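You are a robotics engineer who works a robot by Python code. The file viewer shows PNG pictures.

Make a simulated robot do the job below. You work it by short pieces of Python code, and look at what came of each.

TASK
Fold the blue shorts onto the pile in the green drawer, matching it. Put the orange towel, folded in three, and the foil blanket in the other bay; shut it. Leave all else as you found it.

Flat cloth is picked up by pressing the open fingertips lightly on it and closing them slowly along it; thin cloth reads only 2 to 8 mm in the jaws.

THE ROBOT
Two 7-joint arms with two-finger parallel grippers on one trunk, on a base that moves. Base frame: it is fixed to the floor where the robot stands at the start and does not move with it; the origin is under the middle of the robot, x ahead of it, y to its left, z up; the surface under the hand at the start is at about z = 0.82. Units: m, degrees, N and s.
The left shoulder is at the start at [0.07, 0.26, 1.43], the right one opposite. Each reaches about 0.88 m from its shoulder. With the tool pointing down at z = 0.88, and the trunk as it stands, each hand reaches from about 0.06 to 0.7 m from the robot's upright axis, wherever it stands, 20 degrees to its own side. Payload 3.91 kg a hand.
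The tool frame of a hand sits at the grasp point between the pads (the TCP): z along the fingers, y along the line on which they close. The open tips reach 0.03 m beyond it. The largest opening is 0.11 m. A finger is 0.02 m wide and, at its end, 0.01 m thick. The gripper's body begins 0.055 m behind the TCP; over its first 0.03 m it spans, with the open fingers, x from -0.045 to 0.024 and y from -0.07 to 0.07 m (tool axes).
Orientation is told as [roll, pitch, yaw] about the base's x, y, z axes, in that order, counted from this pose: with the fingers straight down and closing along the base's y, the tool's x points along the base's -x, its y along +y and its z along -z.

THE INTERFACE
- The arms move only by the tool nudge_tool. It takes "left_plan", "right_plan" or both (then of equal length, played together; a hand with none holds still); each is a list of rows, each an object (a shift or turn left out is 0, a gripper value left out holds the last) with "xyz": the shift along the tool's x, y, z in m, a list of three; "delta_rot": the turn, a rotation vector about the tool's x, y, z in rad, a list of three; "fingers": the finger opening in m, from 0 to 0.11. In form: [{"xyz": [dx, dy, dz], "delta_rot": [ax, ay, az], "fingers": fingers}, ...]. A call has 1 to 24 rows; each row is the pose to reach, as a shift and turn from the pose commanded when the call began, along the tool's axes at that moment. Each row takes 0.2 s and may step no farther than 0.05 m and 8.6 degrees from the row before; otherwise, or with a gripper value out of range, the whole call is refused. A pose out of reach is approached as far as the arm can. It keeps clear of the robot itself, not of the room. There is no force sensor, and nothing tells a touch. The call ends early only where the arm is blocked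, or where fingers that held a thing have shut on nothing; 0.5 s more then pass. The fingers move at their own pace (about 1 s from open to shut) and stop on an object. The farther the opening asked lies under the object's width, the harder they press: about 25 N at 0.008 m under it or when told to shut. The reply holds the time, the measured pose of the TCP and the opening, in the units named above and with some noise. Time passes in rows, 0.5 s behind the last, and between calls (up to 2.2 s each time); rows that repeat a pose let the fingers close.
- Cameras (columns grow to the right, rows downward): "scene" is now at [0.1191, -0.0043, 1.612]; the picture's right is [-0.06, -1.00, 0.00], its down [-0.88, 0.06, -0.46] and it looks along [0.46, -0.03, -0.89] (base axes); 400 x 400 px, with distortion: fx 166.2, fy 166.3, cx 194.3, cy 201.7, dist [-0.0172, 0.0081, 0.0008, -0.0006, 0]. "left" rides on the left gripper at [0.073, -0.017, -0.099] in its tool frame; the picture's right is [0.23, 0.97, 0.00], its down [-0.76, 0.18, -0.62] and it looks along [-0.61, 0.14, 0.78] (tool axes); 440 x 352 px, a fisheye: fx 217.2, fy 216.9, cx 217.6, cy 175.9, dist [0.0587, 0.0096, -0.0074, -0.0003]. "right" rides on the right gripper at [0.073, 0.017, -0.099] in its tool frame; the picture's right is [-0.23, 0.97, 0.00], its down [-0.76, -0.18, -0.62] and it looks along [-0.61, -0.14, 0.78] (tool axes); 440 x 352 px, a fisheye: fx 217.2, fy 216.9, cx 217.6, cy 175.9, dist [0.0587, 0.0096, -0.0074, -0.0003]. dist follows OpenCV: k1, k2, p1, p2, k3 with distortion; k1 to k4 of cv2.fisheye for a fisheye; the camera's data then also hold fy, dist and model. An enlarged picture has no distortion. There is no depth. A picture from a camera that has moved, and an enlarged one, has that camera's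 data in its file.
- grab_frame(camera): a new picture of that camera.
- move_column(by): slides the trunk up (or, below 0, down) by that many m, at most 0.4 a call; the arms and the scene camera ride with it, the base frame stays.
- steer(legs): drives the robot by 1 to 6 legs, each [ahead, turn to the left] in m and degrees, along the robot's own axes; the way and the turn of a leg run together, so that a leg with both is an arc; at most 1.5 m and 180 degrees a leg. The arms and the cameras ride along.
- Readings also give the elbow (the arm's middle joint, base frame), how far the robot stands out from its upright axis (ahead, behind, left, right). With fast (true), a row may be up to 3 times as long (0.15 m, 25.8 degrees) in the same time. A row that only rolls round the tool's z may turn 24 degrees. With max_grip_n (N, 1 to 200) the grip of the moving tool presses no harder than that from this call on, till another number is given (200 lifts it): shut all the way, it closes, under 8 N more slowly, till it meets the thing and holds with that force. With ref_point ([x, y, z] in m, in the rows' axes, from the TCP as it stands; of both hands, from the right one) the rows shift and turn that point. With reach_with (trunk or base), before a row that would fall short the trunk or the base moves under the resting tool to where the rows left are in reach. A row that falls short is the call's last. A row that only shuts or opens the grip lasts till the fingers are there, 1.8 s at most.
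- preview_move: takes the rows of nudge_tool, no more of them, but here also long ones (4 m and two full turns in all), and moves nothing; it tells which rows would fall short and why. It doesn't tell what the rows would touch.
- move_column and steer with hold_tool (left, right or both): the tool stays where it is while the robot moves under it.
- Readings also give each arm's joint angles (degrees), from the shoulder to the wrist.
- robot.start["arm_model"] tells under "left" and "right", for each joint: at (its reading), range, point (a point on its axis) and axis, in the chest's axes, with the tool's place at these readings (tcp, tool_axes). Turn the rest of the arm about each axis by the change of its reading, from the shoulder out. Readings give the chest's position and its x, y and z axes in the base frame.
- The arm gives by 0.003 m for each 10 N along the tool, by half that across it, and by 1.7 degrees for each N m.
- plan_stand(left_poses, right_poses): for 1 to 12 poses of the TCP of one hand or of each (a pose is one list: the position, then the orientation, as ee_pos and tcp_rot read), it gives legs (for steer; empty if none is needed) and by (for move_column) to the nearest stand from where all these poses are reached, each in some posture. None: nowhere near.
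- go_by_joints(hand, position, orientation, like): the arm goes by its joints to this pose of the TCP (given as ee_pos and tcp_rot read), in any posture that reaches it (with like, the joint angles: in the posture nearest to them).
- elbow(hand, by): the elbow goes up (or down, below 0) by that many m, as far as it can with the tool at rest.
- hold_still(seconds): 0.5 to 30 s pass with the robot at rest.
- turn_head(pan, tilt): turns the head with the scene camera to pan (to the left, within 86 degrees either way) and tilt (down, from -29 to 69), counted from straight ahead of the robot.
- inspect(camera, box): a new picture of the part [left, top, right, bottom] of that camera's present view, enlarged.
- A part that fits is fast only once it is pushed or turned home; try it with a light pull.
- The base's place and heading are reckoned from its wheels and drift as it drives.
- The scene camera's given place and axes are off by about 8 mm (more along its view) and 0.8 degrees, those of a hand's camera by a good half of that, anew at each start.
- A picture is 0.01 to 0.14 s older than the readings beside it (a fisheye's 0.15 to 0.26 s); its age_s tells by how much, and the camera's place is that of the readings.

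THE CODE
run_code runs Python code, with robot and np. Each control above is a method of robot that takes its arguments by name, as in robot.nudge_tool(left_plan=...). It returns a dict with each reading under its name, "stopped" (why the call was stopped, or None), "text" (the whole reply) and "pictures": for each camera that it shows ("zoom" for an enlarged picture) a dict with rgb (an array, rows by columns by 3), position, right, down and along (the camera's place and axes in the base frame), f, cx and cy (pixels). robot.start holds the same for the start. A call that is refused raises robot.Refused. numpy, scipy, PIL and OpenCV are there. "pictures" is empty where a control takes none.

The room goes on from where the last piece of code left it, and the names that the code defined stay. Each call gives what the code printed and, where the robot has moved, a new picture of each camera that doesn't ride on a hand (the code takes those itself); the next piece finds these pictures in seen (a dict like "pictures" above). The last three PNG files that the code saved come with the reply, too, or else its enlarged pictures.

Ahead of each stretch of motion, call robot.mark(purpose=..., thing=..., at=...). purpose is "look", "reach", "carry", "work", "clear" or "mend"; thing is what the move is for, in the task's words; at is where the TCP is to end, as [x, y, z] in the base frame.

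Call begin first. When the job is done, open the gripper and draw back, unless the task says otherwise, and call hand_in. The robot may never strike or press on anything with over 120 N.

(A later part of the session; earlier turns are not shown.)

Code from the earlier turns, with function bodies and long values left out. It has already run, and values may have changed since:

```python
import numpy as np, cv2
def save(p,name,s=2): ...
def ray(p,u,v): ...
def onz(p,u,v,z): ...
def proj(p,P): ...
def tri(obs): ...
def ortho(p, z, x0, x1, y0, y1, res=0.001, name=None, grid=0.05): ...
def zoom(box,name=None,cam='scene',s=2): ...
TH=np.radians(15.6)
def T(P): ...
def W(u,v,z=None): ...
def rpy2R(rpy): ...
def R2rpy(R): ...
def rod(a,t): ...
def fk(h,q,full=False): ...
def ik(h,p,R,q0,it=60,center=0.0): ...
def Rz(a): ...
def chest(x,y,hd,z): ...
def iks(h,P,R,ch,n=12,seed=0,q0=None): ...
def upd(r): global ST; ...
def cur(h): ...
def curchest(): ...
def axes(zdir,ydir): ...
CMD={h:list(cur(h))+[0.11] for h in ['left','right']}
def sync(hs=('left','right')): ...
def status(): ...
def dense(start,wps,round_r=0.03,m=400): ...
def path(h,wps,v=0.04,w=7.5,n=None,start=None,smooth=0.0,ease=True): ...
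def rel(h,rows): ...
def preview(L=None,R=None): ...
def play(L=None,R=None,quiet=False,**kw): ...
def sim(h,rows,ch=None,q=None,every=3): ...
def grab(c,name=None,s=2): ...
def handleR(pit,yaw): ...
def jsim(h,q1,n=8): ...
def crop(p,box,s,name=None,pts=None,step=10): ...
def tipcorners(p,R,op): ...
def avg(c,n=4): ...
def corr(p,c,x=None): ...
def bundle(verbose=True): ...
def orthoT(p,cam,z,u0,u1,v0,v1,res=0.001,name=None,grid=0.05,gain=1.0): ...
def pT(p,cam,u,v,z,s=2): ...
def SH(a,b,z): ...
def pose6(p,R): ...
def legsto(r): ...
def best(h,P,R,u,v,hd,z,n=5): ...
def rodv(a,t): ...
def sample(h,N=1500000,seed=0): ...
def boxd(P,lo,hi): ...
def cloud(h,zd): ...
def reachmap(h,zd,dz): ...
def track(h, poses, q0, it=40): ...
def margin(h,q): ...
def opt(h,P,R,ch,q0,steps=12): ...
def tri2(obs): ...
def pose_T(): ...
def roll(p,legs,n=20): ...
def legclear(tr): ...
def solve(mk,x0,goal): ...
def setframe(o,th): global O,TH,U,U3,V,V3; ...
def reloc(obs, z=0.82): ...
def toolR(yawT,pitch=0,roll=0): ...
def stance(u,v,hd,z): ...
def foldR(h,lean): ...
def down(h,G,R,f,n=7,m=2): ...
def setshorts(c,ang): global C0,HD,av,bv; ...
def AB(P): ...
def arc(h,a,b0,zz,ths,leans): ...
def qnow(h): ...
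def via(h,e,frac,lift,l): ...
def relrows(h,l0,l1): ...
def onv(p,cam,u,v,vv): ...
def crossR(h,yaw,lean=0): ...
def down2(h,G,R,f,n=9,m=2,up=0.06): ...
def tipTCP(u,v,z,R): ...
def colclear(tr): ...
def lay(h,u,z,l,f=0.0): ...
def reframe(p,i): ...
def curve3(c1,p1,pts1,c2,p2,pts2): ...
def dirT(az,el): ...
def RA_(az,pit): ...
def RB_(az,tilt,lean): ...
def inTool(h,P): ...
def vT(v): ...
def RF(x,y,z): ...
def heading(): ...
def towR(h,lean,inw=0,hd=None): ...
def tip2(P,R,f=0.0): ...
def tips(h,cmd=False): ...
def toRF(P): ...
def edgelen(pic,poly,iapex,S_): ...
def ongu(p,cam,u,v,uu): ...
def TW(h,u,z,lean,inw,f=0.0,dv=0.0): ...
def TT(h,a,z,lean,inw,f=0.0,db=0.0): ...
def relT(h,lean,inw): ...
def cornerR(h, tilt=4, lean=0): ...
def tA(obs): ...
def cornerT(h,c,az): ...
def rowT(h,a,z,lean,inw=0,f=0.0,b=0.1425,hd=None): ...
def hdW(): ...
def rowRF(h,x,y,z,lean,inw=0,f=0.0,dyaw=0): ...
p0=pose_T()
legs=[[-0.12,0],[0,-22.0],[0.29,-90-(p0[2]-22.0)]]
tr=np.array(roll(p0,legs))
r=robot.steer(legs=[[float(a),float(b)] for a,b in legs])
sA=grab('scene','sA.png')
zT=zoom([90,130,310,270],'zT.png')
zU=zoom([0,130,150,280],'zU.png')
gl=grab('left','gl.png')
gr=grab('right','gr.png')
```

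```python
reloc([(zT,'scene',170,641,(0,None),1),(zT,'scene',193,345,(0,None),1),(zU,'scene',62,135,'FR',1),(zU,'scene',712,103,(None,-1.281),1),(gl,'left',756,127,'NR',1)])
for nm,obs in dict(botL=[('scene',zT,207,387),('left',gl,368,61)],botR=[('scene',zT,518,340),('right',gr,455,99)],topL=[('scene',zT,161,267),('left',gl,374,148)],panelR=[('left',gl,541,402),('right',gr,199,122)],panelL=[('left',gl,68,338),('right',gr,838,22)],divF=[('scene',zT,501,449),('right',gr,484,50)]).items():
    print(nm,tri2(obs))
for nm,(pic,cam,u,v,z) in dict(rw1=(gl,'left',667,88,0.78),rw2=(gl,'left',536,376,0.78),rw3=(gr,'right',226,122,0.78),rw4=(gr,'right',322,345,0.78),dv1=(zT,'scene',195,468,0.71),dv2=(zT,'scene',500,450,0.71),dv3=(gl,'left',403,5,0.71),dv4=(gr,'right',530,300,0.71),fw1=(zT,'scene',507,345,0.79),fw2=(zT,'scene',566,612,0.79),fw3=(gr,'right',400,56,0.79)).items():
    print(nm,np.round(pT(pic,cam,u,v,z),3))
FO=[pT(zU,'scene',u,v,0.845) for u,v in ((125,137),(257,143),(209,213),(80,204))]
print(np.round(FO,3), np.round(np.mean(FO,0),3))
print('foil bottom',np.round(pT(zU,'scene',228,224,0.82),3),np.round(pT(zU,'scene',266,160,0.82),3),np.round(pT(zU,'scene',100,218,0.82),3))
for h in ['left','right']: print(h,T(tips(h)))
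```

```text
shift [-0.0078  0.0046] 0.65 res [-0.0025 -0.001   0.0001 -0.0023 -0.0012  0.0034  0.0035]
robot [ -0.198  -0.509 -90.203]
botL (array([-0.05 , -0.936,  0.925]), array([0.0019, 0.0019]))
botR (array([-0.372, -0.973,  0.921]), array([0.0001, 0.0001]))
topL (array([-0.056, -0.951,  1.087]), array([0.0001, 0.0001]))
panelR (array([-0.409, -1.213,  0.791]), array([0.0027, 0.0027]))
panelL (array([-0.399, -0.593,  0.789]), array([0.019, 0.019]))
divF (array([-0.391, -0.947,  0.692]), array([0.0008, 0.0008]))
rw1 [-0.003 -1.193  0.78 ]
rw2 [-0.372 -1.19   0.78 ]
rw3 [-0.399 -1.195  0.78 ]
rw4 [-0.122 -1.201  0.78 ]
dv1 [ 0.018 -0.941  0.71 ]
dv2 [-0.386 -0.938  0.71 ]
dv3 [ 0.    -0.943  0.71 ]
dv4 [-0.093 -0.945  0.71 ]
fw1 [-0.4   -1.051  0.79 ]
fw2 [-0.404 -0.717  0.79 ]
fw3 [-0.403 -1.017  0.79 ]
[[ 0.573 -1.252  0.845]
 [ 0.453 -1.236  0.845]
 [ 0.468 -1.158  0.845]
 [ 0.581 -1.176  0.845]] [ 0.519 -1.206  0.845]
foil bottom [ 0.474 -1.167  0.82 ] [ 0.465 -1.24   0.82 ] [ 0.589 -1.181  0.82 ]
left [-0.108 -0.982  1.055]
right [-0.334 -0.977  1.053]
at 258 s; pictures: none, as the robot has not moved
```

```python
import itertools
def handpts(h,p,R,f=0.04):
    s=-1 if h=='left' else 1
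    c=np.array([0.073,0.017*s,-0.099]); rt=np.array([-0.23*s,0.97,0]); dn=np.array([-0.76,-0.18*s,-0.62]); al=np.array([-0.61,-0.14*s,0.78])
    g=(-1,0,1)
    cam=[c-0.016*al+0.017*(i*rt+j*dn+k*al) for i in g for j in g for k in g]
    body=[np.array([x,y,z]) for x in (-0.045,0.024) for y in (-0.07,-0.035,0,0.035,0.07) for z in (-0.055,-0.085)]
    fing=[np.array([x,sg*(f/2+t),z]) for x in (-0.01,0.01) for sg in (-1,1) for z,t in ((0.03,0.0),(0.03,0.01),(0.005,0.012),(-0.02,0.018),(-0.05,0.022))]
    return {k:np.array([T(p+R@q) for q in v]) for k,v in dict(cam=cam,body=body,fing=fing).items()}
def boxd(P,lo,hi):
    d=np.maximum(np.maximum(np.array(lo)-P,P-np.array(hi)),0); return float(np.linalg.norm(d,axis=1).min())
def obst(off=0.0):
    return dict(table=((0,-1.281,0.795),(0.667,0,0.82)),panel=((-0.425+off,-1.217,0.64),(-0.395+off,-0.563,0.791)),rwall=((-0.4+off,-1.2,0.64),(0.04+off,-1.19,0.78)),div=((-0.4+off,-0.947,0.64),(0.04+off,-0.937,0.71)),shorts=((-0.355+off,-0.913,0.64),(-0.06+off,-0.6,0.725)))
def clear(h,rows,off=0.0):
    out={}
    for p,R,f in rows:
        for k,Pp in handpts(h,p,R,max(f,0.012)).items():
            for nm,(lo,hi) in obst(off).items():
                out[(k,nm)]=min(out.get((k,nm),9),boxd(Pp,lo,hi))
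    return {k:round(v,3) for k,v in out.items() if v<0.045}
uG={'left':-0.110,'right':-0.334}; tilt={'left':-7,'right':-7}
def rowD(h,v,z,lean,f=0.0,ti=None,du=0.0):
    return tip2(W(uG[h]+du,v,z),towR(h,lean,tilt[h] if ti is None else ti,np.degrees(TH)-90),f)
for h in ['left','right']:
    rows=[rowD(h,v,z,l) for v,z,l in ((-1.13,0.83,28),(-1.125,0.795,28),(-1.09,0.775,27),(-1.06,0.75,26),(-1.03,0.72,25),(-1.015,0.698,24))]+[rowD(h,-1.02,0.70,24,f=0.04)]
    print(h,clear(h,rows))
for cz in (1.22,1.18):
    ch=stance(*pose_T(),cz)
    for h in ['left','right']:
        q=qnow(h); out=[]
        for v,z,l in ((-1.10,0.95,20),(-1.13,0.83,28),(-1.06,0.75,26),(-1.015,0.698,24)):
            p,R,f=rowD(h,v,z,l); res=opt(h,p,R,ch,q); q=res[0]; out.append((np.round(q).astype(int).tolist(),round(float(res[1]),1)))
        print(cz,h,out)
```

```text
left {('cam', 'table'): 0.025, ('body', 'div'): 0.036, ('body', 'shorts'): 0.018, ('fing', 'div'): 0.027}
right {('cam', 'panel'): 0.008, ('body', 'div'): 0.036, ('body', 'shorts'): 0.018, ('fing', 'div'): 0.027}
1.22 left [([112, 2, -124, 95, -63, -1, 93], 20.7), ([92, 3, -121, 85, -64, -24, 86], 20.3), ([82, 2, -122, 89, -65, -34, 92], 19.2), ([74, 2, -122, 89, -65, -39, 92], 19.3)]
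1.22 right [([112, 8, -125, 100, -63, -4, 90], 21.3), ([92, 9, -122, 90, -62, -26, 83], 22.5), ([82, 10, -121, 94, -63, -37, 87], 20.9), ([73, 10, -120, 94, -63, -43, 87], 20.6)]
1.18 left [([117, 2, -124, 97, -62, 4, 93], 21.5), ([98, 2, -122, 89, -64, -20, 89], 20.1), ([89, 1, -125, 95, -65, -29, 98], 18.7), ([81, 1, -125, 96, -67, -35, 100], 17.5)]
1.18 right [([117, 9, -124, 101, -63, 1, 90], 20.8), ([98, 9, -122, 93, -63, -22, 86], 21.2), ([89, 8, -125, 100, -64, -32, 94], 20.3), ([81, 8, -125, 100, -65, -38, 96], 19.2)]
at 258 s; pictures: none, as the robot has not moved
```

```python
tilt={'left':-5,'right':-11}
for h in ['left','right']:
    print(h,clear(h,[rowD(h,-1.03,0.722,25),rowD(h,-1.015,0.702,23),rowD(h,-1.02,0.704,23,f=0.04)]))
robot.mark(purpose='carry',thing='orange towel',at=[float(x) for x in W(-0.33,-1.0,0.728)])
r=robot.move_column(by=-0.08); upd(r); sync()
for h in ['left','right']: CMD[h][2]=0.0
P={}
for h in ['left','right']:
    P[h]=path(h,[rowD(h,-1.06,0.93,16,ti=tilt[h]/2),rowD(h,-1.115,0.87,24,ti=tilt[h]*0.7),rowD(h,-1.12,0.822,27,ti=tilt[h]*0.7)],n=12,smooth=0.02)
    print(h,clear(h,P[h]))
pv=preview(L=P['left'],R=P['right'])
if 'every row' in str(pv):
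    play(L=P['left'],R=P['right'])
    zV=zoom([120,130,280,270],'zV.png')
    gl=grab('left','gl.png'); gr=grab('right','gr.png')
```

```text
left {('cam', 'table'): 0.021, ('body', 'div'): 0.043, ('body', 'shorts'): 0.025, ('fing', 'div'): 0.031}
right {('cam', 'panel'): 0.017, ('body', 'div'): 0.038, ('body', 'shorts'): 0.021, ('fing', 'div'): 0.03}
left {}
right {}
every row is in reach
left T [-0.111 -1.107  0.848] W [ 0.623 -0.85   0.848] rpy [26.8, 3.0, -160.6] open 0.0079 err [ 0.7 -0.2 -1.1] 0.4 q [95.7, 4.7, -124.6, 91.1, -57.7, -21.9, 87.6] elbT [ 0.064 -0.961  1.222]
right T [-0.33  -1.107  0.848] W [ 0.415 -0.918  0.848] rpy [-27.0, 7.0, 14.4] open 0.0073 err [-0.4 -0.4 -0.9] 0.3 q [96.0, 6.7, -125.7, 92.0, -60.6, -22.5, 87.2] elbT [-0.481 -0.955  1.223]
base [0.3551, -0.3091, -72.1] [-0.198 -0.509] chest z 1.2017 out [0.62, 0.28, 0.34, 0.35] t 263.2 stopped None
at 265 s; pictures: scene, zV.png, gl.png, gr.png
```

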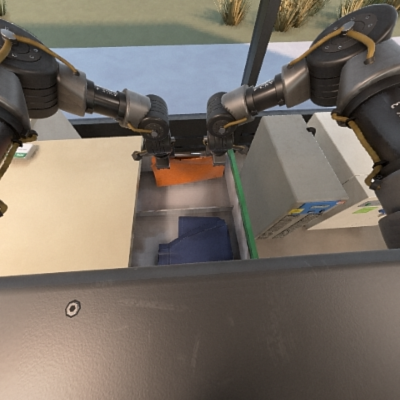

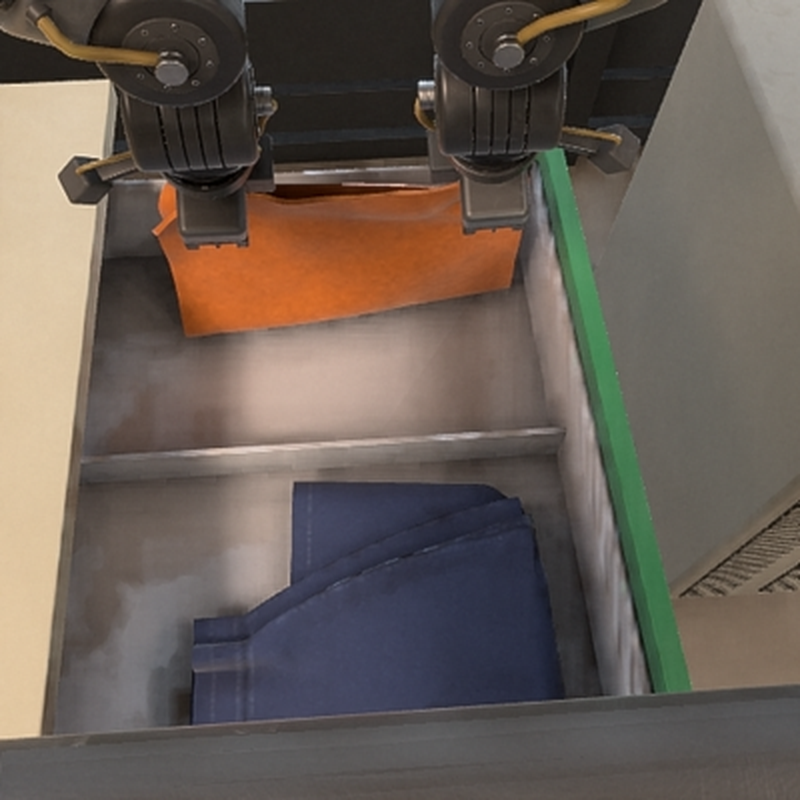

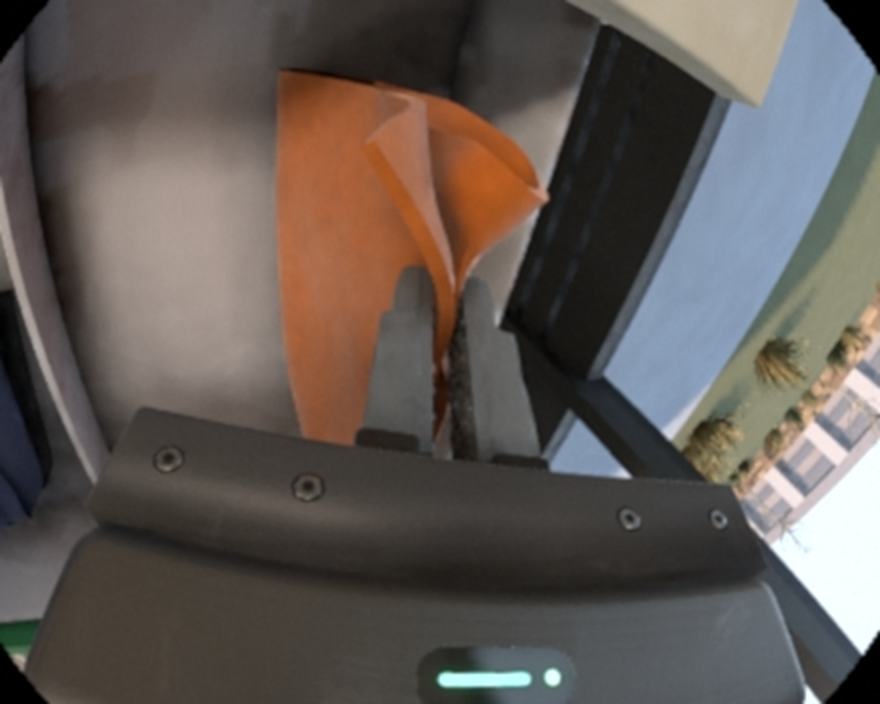

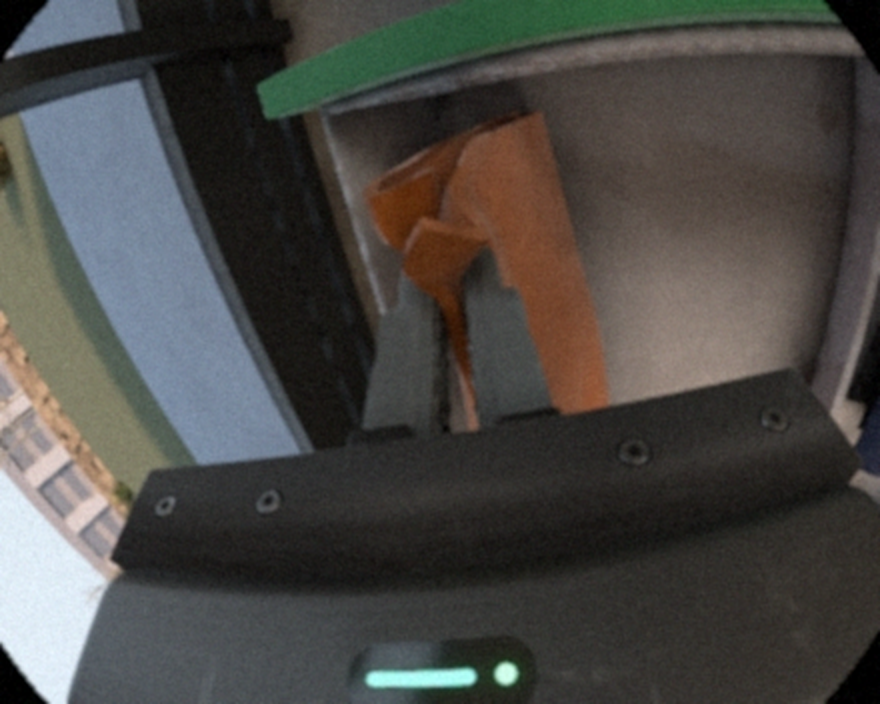

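```python
for nm,obs in dict(botL=[('scene',zV,186,337),('left',gl,280,72)],botR=[('scene',zV,512,288),('right',gr,541,114)],topL=[('scene',zV,152,232),('left',gl,366,146)]).items():
    print(nm,tri2(obs))
for h in ['left','right']: print(h,T(tips(h)))
for z in (0.66,0.67):
  print([np.round(pT(zV,'scene',u,v,z),3) for u,v in ((105,258),(160,257),(553,455),(90,484),(528,290))])
print(np.round(pT(gl,'left',455,70,0.665),3))
```

```text
botL (array([-0.053, -1.084,  0.677]), array([0.0015, 0.0015]))
botR (array([-0.378, -1.123,  0.676]), array([0.0049, 0.0049]))
topL (array([-0.058, -1.076,  0.846]), array([0.0012, 0.0012]))
left [-0.109 -1.12   0.821]
right [-0.335 -1.12   0.821]
[array([ 0.041, -1.2  ,  0.66 ]), array([-0.017, -1.198,  0.66 ]), array([-0.395, -0.939,  0.66 ]), array([ 0.035, -0.94 ,  0.66 ]), array([-0.402, -1.127,  0.66 ])]
[array([ 0.038, -1.192,  0.67 ]), array([-0.02, -1.19,  0.67]), array([-0.392, -0.934,  0.67 ]), array([ 0.032, -0.936,  0.67 ]), array([-0.399, -1.12 ,  0.67 ])]
[-0.036 -1.194  0.665]
at 265 s; pictures: none, as the robot has not moved
```

```python
uG={'left':-0.109,'right':-0.332}
pl=[(-1.135,0.824),(-1.155,0.826),(-1.172,0.826),(-1.184,0.824),(-1.186,0.817),(-1.185,0.809),(-1.173,0.806),(-1.157,0.805),(-1.14,0.803),(-1.122,0.799),(-1.105,0.792),(-1.092,0.785)]
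pr=[(-1.13,0.824),(-1.143,0.826),(-1.154,0.826),(-1.162,0.824),(-1.163,0.817),(-1.162,0.809),(-1.156,0.806),(-1.146,0.804),(-1.135,0.801),(-1.122,0.797),(-1.109,0.790),(-1.098,0.783)]
P={'left':[rowD('left',v,z,27,ti=-3.5) for v,z in pl],'right':[rowD('right',v,z,27,ti=-8) for v,z in pr]}
for h in P: print(h,clear(h,P[h]))
pv=preview(L=P['left'],R=P['right'])
if 'every row' in str(pv):
    play(L=P['left'],R=P['right'])
    zV=zoom([120,130,280,270],'zV.png')
    gl=grab('left','gl.png'); gr=grab('right','gr.png')
```

```text
left {('fing', 'rwall'): 0.028}
right {('fing', 'rwall'): 0.037}
every row is in reach
left T [-0.111 -1.079  0.811] W [ 0.615 -0.824  0.811] rpy [26.9, 3.0, -160.6] open 0.0079 err [ 0.2 -0.5 -0.9] 0.3 q [92.0, 4.2, -126.0, 94.0, -57.5, -27.2, 91.0] elbT [ 0.062 -0.962  1.194]
right T [-0.329 -1.085  0.809] W [ 0.41  -0.897  0.809] rpy [-27.0, 7.0, 14.5] open 0.0073 err [-0.8 -0.6 -0.4] 0.3 q [90.0, 7.5, -123.2, 92.8, -62.9, -28.7, 87.9] elbT [-0.485 -0.956  1.182]
base [0.3551, -0.3091, -72.1] [-0.198 -0.509] chest z 1.1989 out [0.6, 0.28, 0.33, 0.36] t 267.6 stopped None
at 268 s; pictures: scene, zV.png, gl.png, gr.png
```

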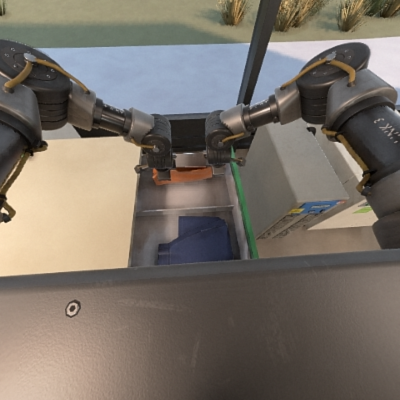

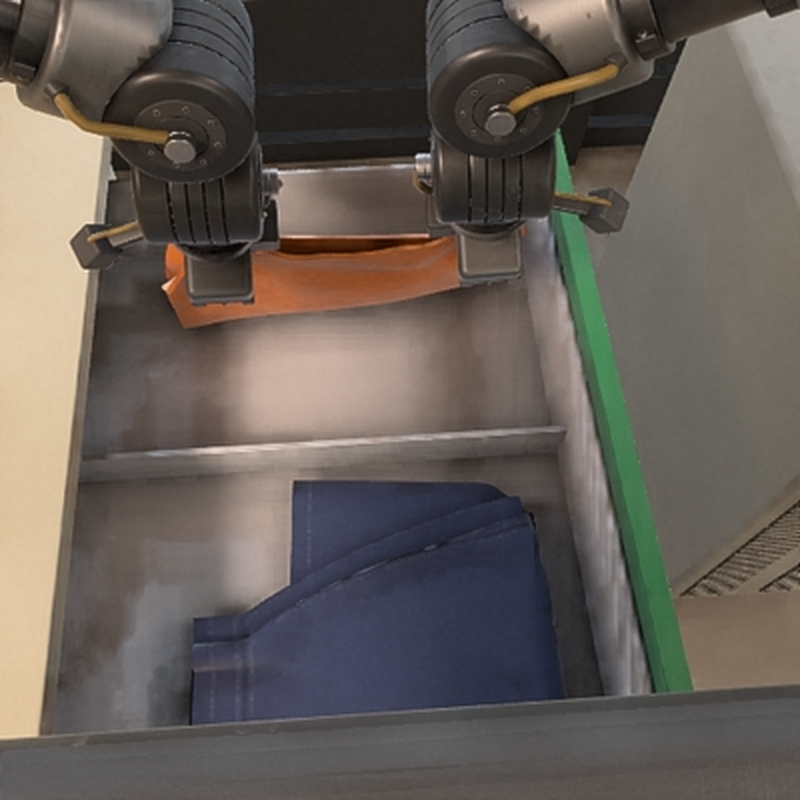

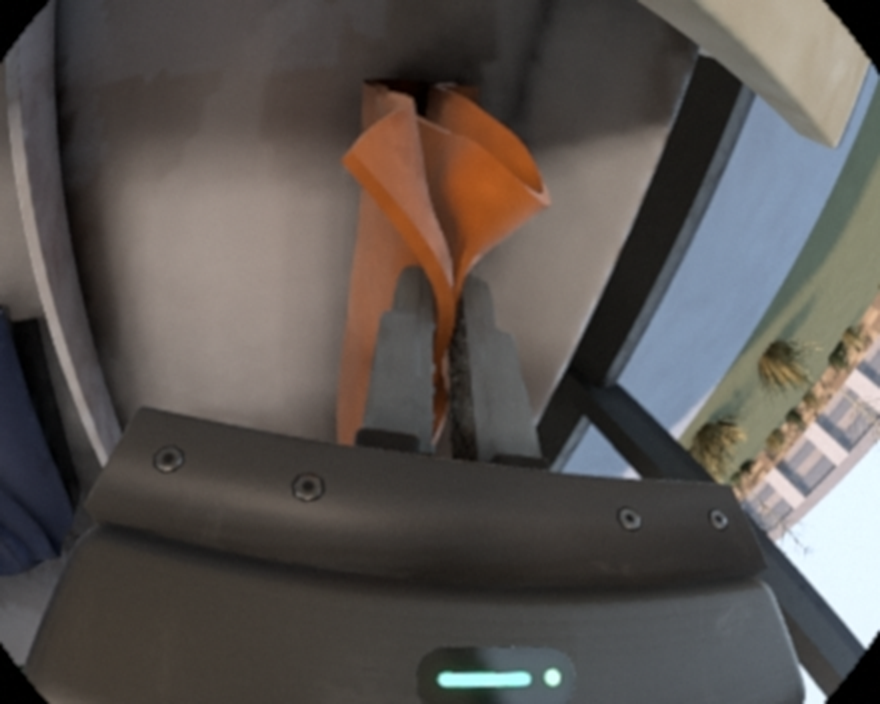

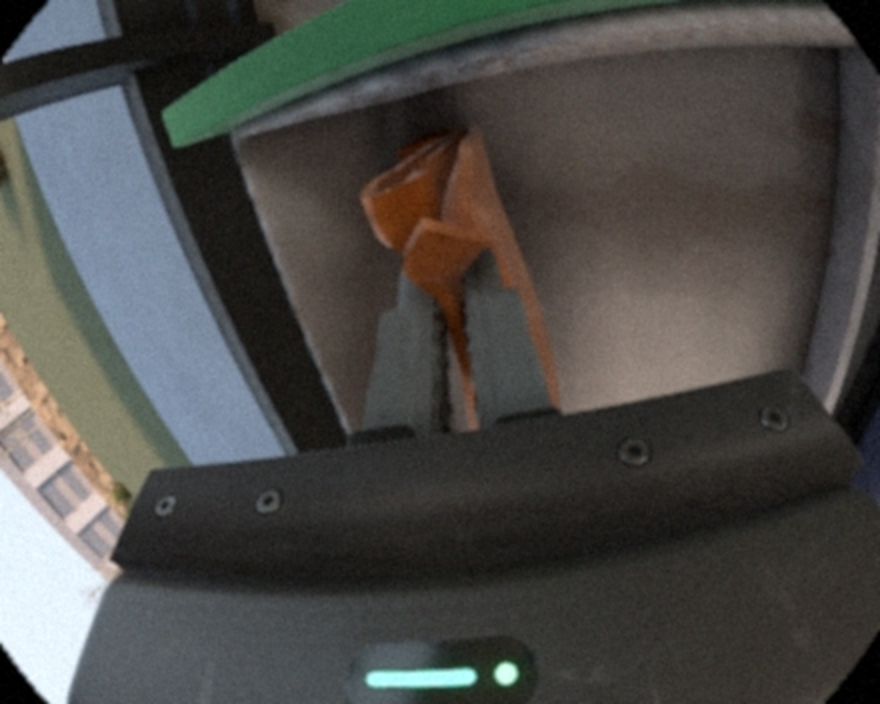

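```python
print(tri2([('scene',zV,186,328),('left',gl,363,81)]))
for nm,(pic,cam,u,v,z) in dict(nearL=(gl,'left',363,81,0.668),farL=(gl,'left',478,90,0.672),farL2=(gl,'left',440,85,0.672),nearM=(zV,'scene',330,312,0.668),nearR=(zV,'scene',460,290,0.668),nR=(gr,'right',477,128,0.668),fR=(gr,'right',400,152,0.672),wall=(gl,'left',530,75,0.665)).items():
    print(nm,np.round(pT(pic,cam,u,v,z),3))
za=zoom([150,10,300,130],'za.png',cam='left')
zb=zoom([150,40,280,150],'zb.png',cam='right')
```

```text
(array([-0.052, -1.091,  0.679]), array([0.0005, 0.0005]))
nearL [-0.052 -1.094  0.668]
farL [-0.044 -1.159  0.672]
farL2 [-0.046 -1.135  0.672]
nearM [-0.194 -1.107  0.668]
nearR [-0.329 -1.125  0.668]
nR [-0.371 -1.132  0.668]
fR [-0.367 -1.182  0.672]
wall [-0.027 -1.197  0.665]
at 268 s; pictures: za.png, zb.png
```

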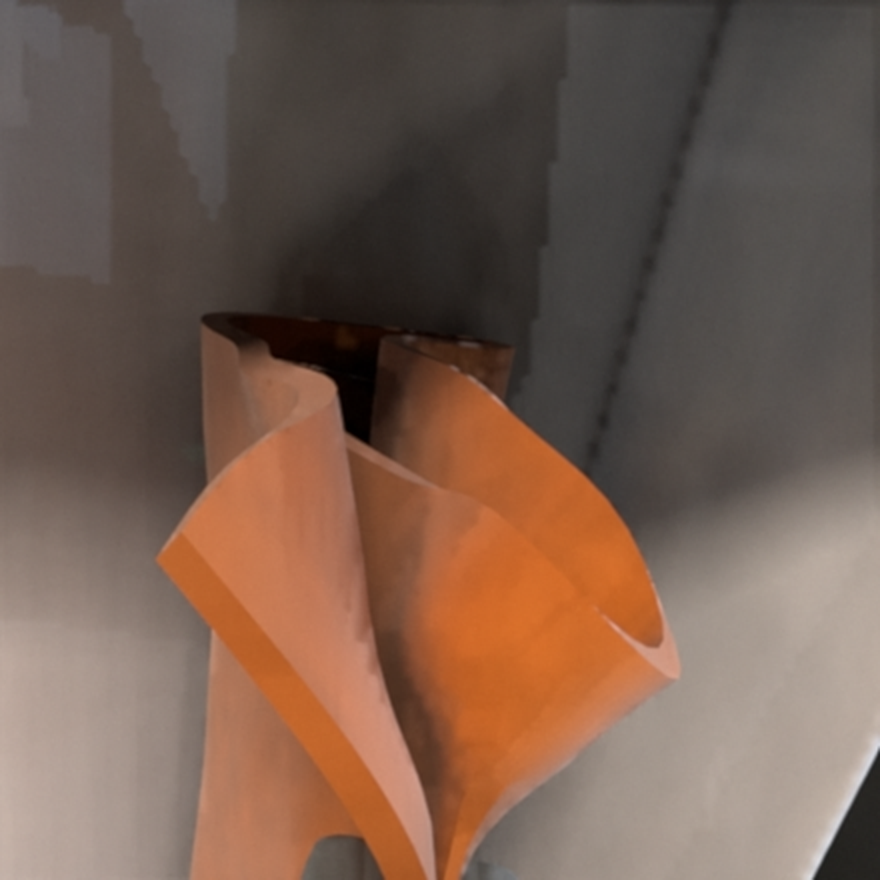

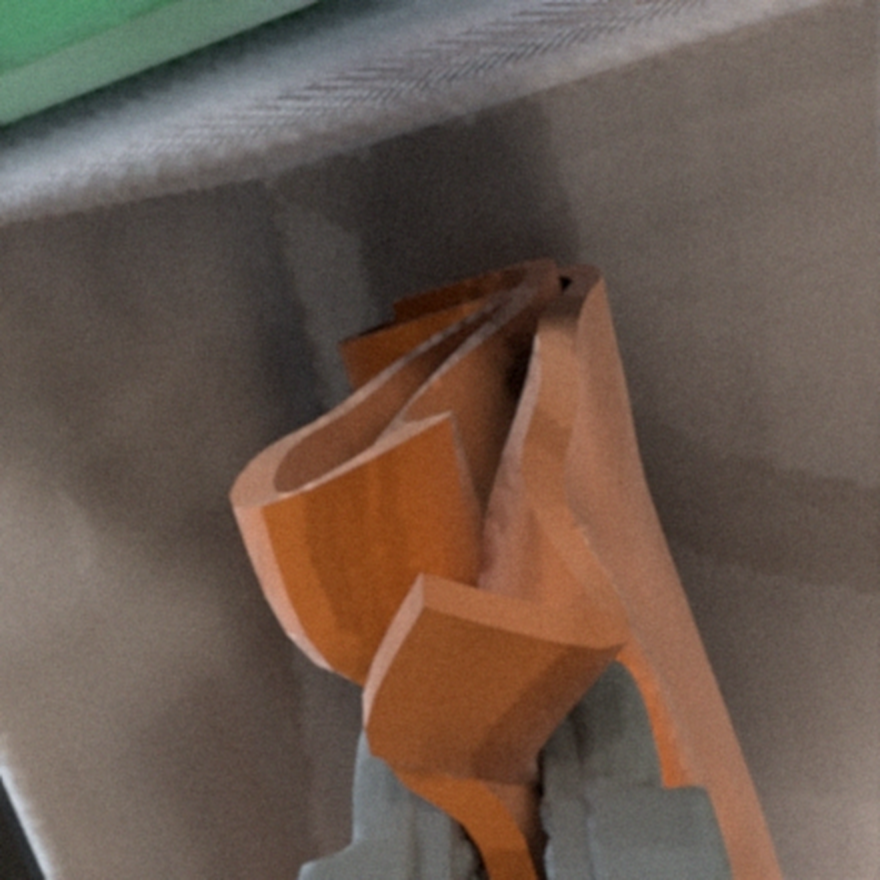

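```python
pl=[(-1.080,0.776),(-1.066,0.763),(-1.052,0.749),(-1.039,0.735),(-1.027,0.722),(-1.017,0.711),(-1.010,0.704),(-1.007,0.702)]
pr=[(-1.087,0.774),(-1.074,0.761),(-1.061,0.747),(-1.049,0.734),(-1.038,0.721),(-1.029,0.711),(-1.023,0.705),(-1.020,0.703)]
n=len(pl)
P={'left':[rowD('left',v,z,27-3*(i+1)/n,ti=-3.5-1.5*(i+1)/n) for i,(v,z) in enumerate(pl)],'right':[rowD('right',v,z,27-3*(i+1)/n,ti=-8-3*min(1,(i+1)/5)) for i,(v,z) in enumerate(pr)]}
for h in P: print(h,clear(h,P[h]))
pv=preview(L=P['left'],R=P['right'])
if 'every row' in str(pv):
    play(L=P['left'],R=P['right'])
    zV=zoom([120,130,280,270],'zV.png')
    gl=grab('left','gl.png'); gr=grab('right','gr.png')
```

```text
left {('cam', 'table'): 0.02, ('body', 'shorts'): 0.022, ('fing', 'div'): 0.032}
right {('cam', 'panel'): 0.018, ('body', 'div'): 0.035, ('body', 'shorts'): 0.022, ('fing', 'div'): 0.041}
every row is in reach
left T [-0.111 -0.995  0.728] W [ 0.589 -0.744  0.728] rpy [24.1, 4.5, -160.0] open 0.0079 err [ 0.5 -0.2 -1.2] 0.2 q [79.4, 2.2, -126.2, 96.3, -62.5, -37.8, 98.1] elbT [ 0.049 -0.952  1.114]
right T [-0.326 -1.008  0.729] W [ 0.388 -0.823  0.729] rpy [-24.4, 10.1, 13.5] open 0.0073 err [-0.1 -0.4 -0.7] 0.1 q [79.9, 3.0, -127.3, 93.9, -66.3, -35.8, 97.7] elbT [-0.456 -0.948  1.117]
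base [0.3551, -0.3091, -72.1] [-0.198 -0.509] chest z 1.2018 out [0.53, 0.28, 0.33, 0.33] t 270.4 stopped None
at 271 s; pictures: scene, zV.png, gl.png, gr.png
```

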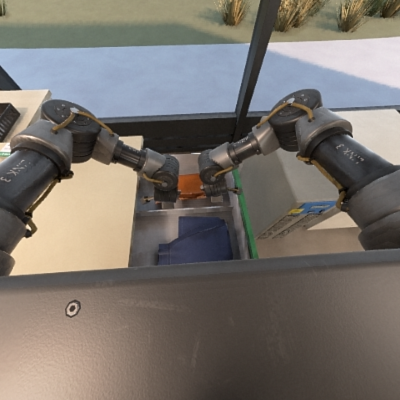

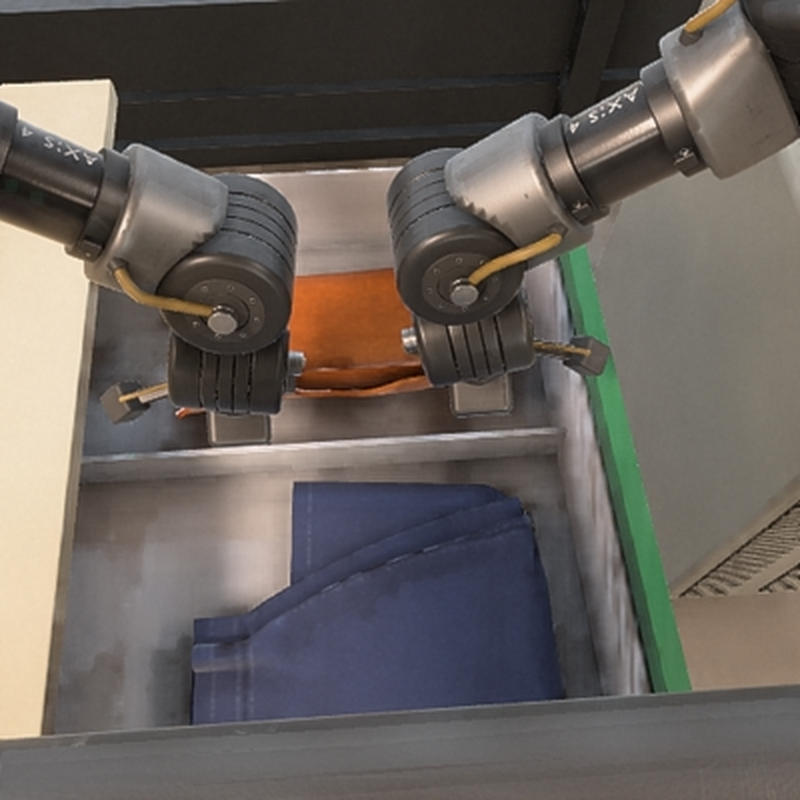

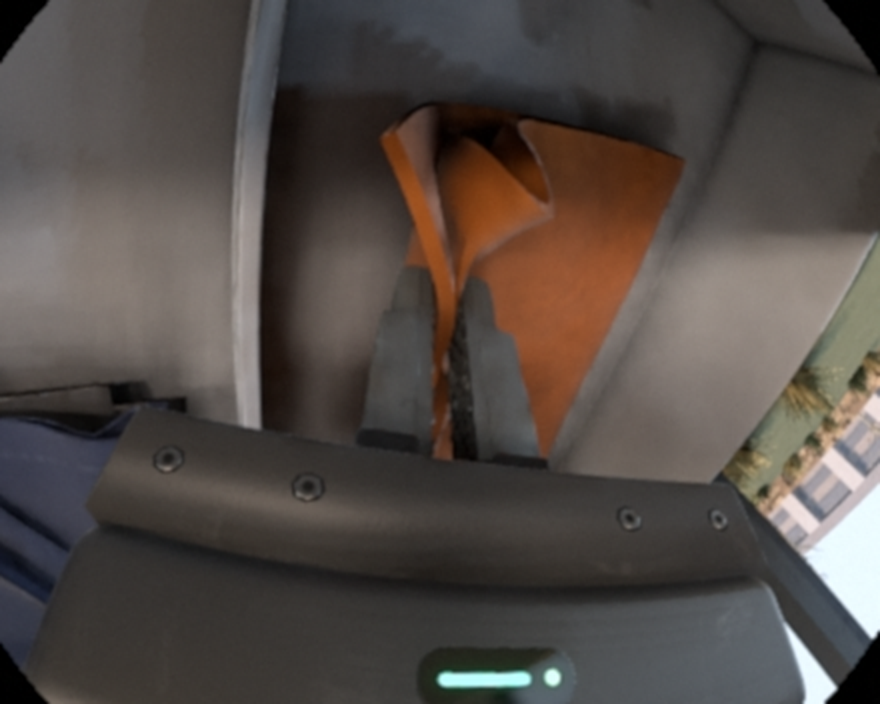

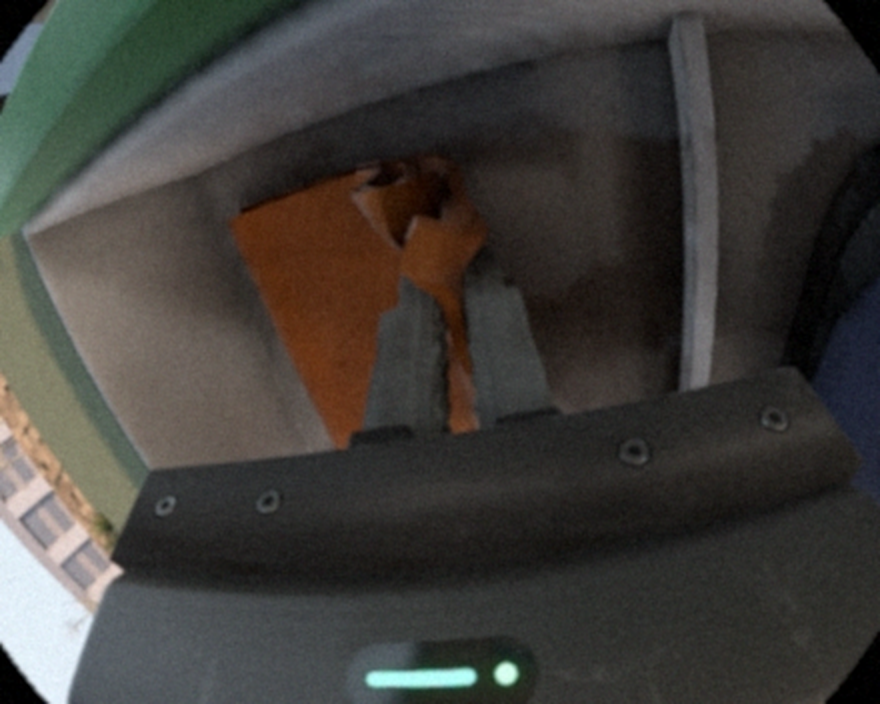

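```python
for nm,(pic,cam,u,v,z) in dict(farL=(gl,'left',684,158,0.675),farL2=(gl,'left',556,445,0.675),farM=(zV,'scene',340,271,0.675),farR=(gr,'right',232,219,0.675),farR2=(gr,'right',335,445,0.675),bendL=(gl,'left',520,118,0.69),heelL=(gl,'left',432,104,0.68),heelR=(gr,'right',440,158,0.68),divL=(gl,'left',262,300,0.71),divR=(gr,'right',685,200,0.71)).items():
    print(nm,np.round(pT(pic,cam,u,v,z),3))
za=zoom([170,30,330,170],'za.png',cam='left')
zb=zoom([140,50,270,170],'zb.png',cam='right')
```

```text
farL [-0.04  -1.144  0.675]
farL2 [-0.247 -1.152  0.675]
farM [-0.207 -1.154  0.675]
farR [-0.365 -1.158  0.675]
farR2 [-0.214 -1.147  0.675]
bendL [-0.048 -1.026  0.69 ]
heelL [-0.051 -0.999  0.68 ]
heelR [-0.368 -1.028  0.68 ]
divL [-0.105 -0.948  0.71 ]
divR [-0.352 -0.951  0.71 ]
at 271 s; pictures: za.png, zb.png
```

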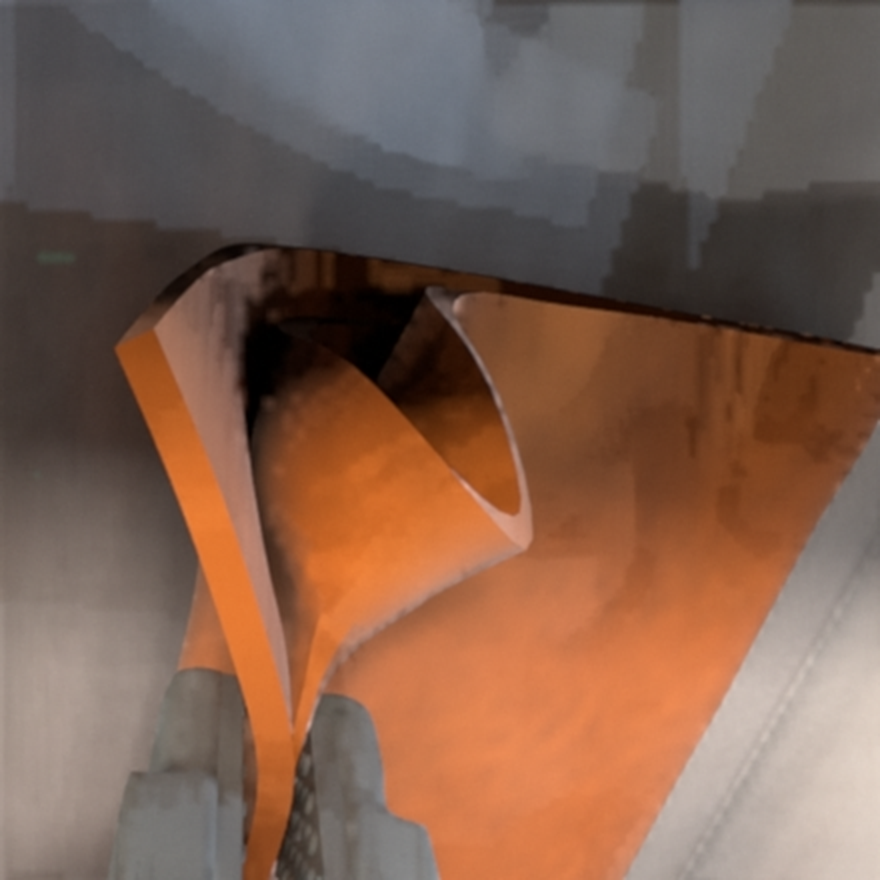

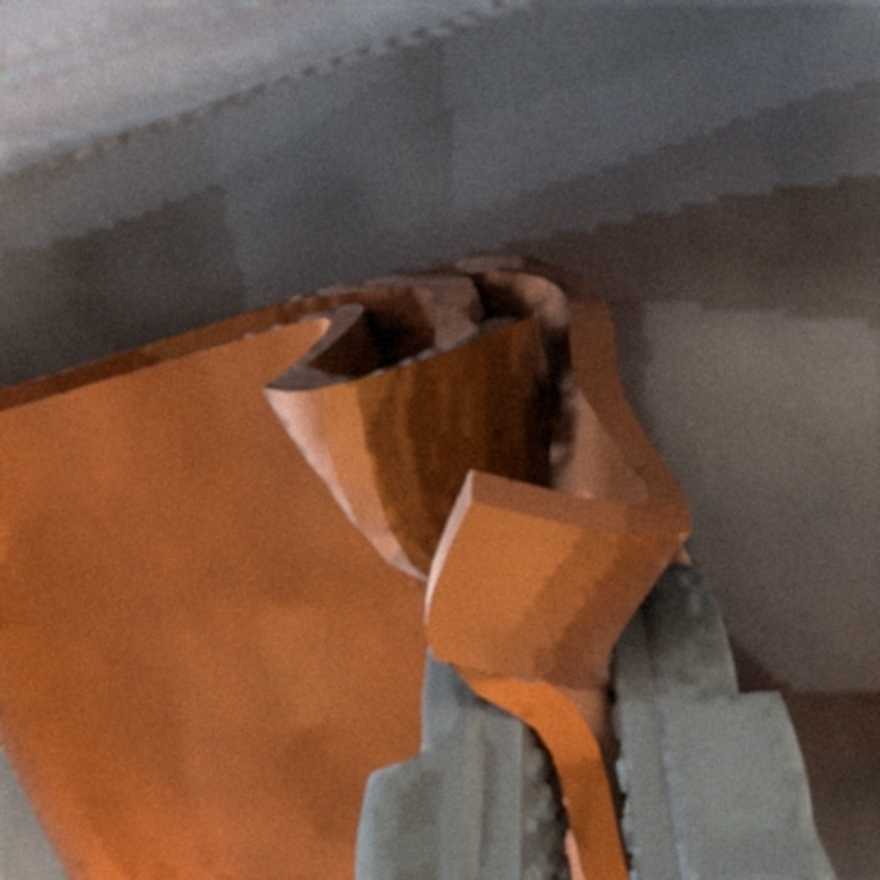

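```python
v0={'left':-1.007,'right':-1.020}
P={}
for h in ['left','right']:
    v=v0[h]; ti=tilt[h]
    rows=[rowD(h,v+0.004,0.701,24,f=0.017),rowD(h,v+0.009,0.701,24,f=0.027),rowD(h,v+0.012,0.703,24,f=0.034),rowD(h,v+0.014,0.709,24,f=0.036),rowD(h,v+0.02,0.72,23,f=0.036),rowD(h,v+0.028,0.735,22,f=0.036)]
    rows+=path(h,[rowD(h,-0.975,0.79,20,f=0.036,ti=ti*0.6),rowD(h,-0.93,0.90,14,f=0.05,ti=0,du=(0.012 if h=='left' else -0.03))],n=7,smooth=0.02,start=rows[-1],ease=False)
    P[h]=rows
    print(h,clear(h,rows))
pv=preview(L=P['left'],R=P['right'])
if 'every row' in str(pv):
    robot.mark(purpose='clear',thing='orange towel',at=[float(x) for x in P['right'][-1][0]])
    play(L=P['left'],R=P['right'])
    zV=zoom([120,130,280,270],'zV.png')
    gl=grab('left','gl.png'); gr=grab('right','gr.png')
```

```text
left {('cam', 'table'): 0.019, ('body', 'shorts'): 0.021, ('fing', 'div'): 0.012, ('fing', 'shorts'): 0.03}
right {('cam', 'panel'): 0.016, ('body', 'div'): 0.034, ('body', 'shorts'): 0.016, ('fing', 'div'): 0.023, ('fing', 'shorts'): 0.042}
every row is in reach
left T [-0.096 -0.923  0.929] W [ 0.58  -0.67   0.929] rpy [14.1, 0.1, -162.0] open 0.0504 err [ 0.8  0.2 -0.5] 0.2 q [106.9, 8.6, -115.1, 131.2, -69.3, -13.7, 119.9] elbT [ 0.087 -0.949  1.299]
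right T [-0.362 -0.923  0.929] W [ 0.328 -0.754  0.929] rpy [-14.1, 0.2, 18.0] open 0.0499 err [ 0.1 -0.5 -0.5] 0.2 q [106.9, 18.5, -116.9, 135.5, -69.4, -16.3, 113.0] elbT [-0.555 -0.932  1.295]
base [0.3551, -0.309, -72.1] [-0.198 -0.509] chest z 1.201 out [0.51, 0.28, 0.37, 0.43] t 273.9 stopped None
at 274 s; pictures: scene, zV.png, gl.png, gr.png
```

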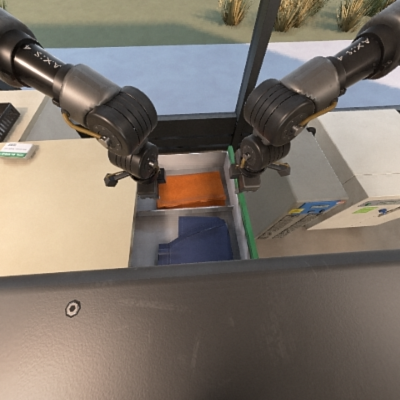

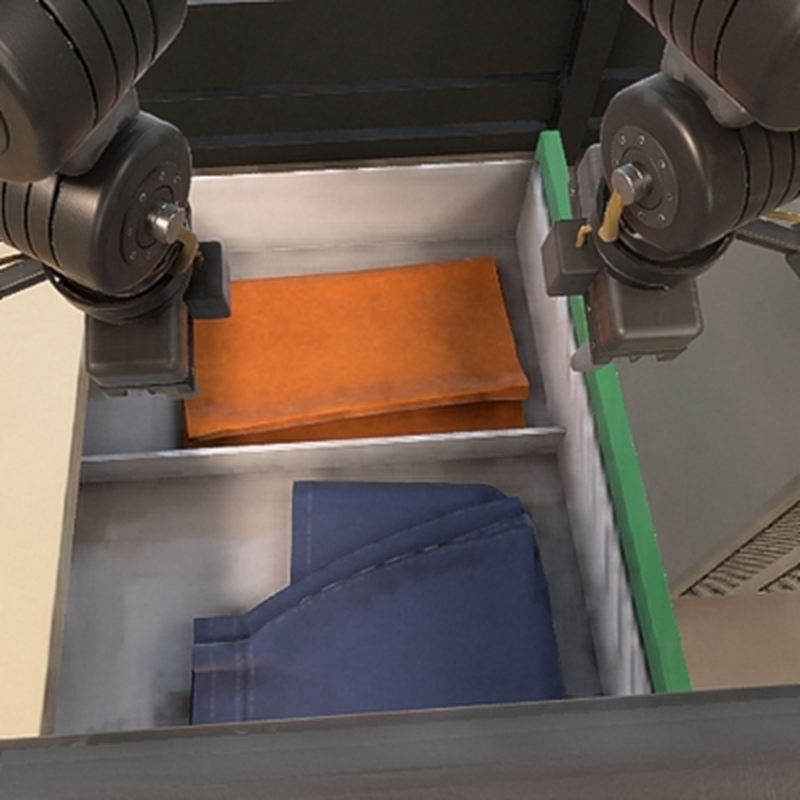

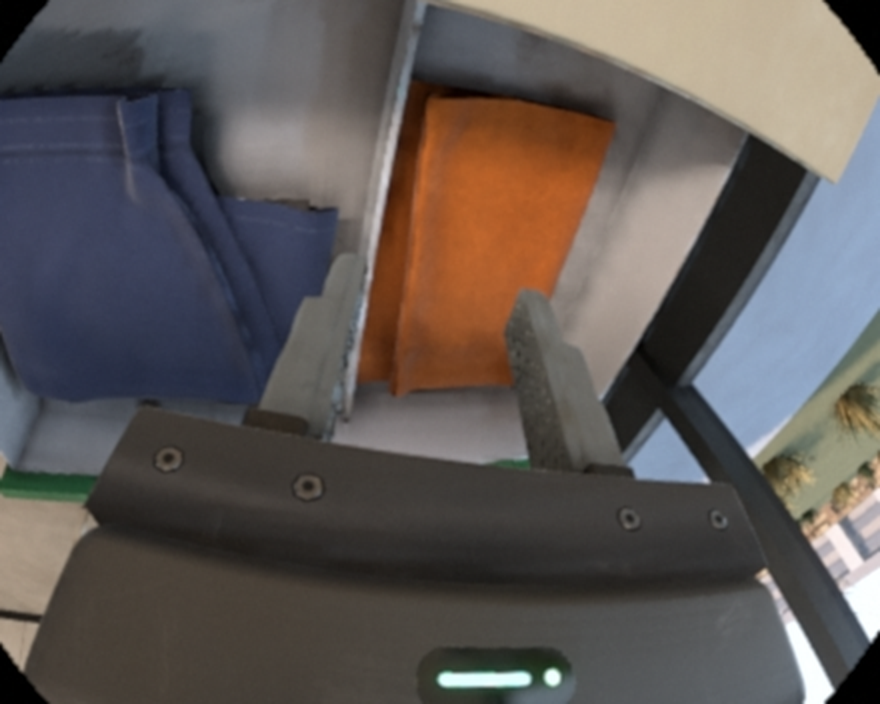

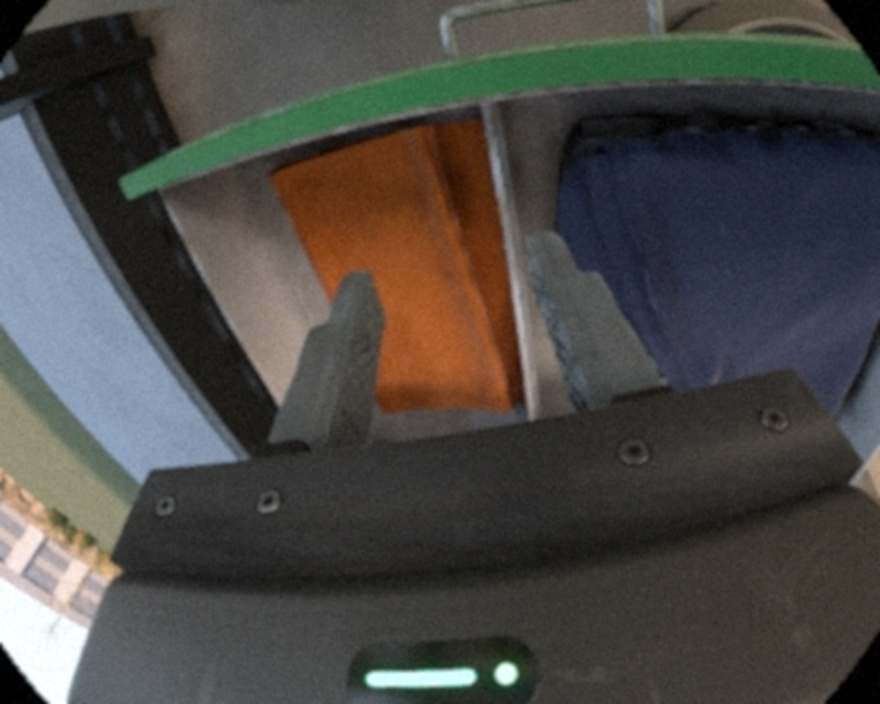

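```python
for nm,obs in dict(farR=[('scene',zV,494,257),('right',gr,273,175)],foldR=[('scene',zV,528,393),('right',gr,428,127)],foldL=[('scene',zV,187,437),('left',gl,430,97)],farL=[('left',gl,614,122),('right',gr,384,412)],foldL2=[('left',gl,430,97),('right',gr,508,410)]).items():
    print(nm,tri2(obs))
for nm,(pic,cam,u,v,z) in dict(farL=(gl,'left',614,122,0.678),foldL=(gl,'left',428,97,0.68),botL=(gl,'left',412,81,0.67),botR=(gr,'right',480,121,0.67),foldR=(gr,'right',438,127,0.675),farR=(gr,'right',273,175,0.678),foldM=(zV,'scene',350,414,0.68)).items():
    print(nm,np.round(pT(pic,cam,u,v,z),3))
za=zoom([170,20,330,210],'za.png',cam='left')
zb=zoom([125,45,285,215],'zb.png',cam='right')
zc=zoom([150,165,235,220],'zc.png')
```

```text
farR (array([-0.366, -1.152,  0.683]), array([0.0015, 0.0015]))
foldR (array([-0.376, -0.995,  0.682]), array([0.0011, 0.0011]))
foldL (array([-0.057, -0.968,  0.686]), array([0.0005, 0.0005]))
farL (array([-0.038, -1.146,  0.67 ]), array([0.0022, 0.0022]))
foldL2 (array([-0.058, -0.974,  0.68 ]), array([0.0047, 0.0047]))
farL [-0.038 -1.137  0.678]
foldL [-0.058 -0.968  0.68 ]
botL [-0.049 -0.956  0.67 ]
botR [-0.371 -0.958  0.67 ]
foldR [-0.373 -0.99   0.675]
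farR [-0.366 -1.154  0.678]
foldM [-0.207 -0.985  0.68 ]
at 274 s; pictures: za.png, zb.png, zc.png
```

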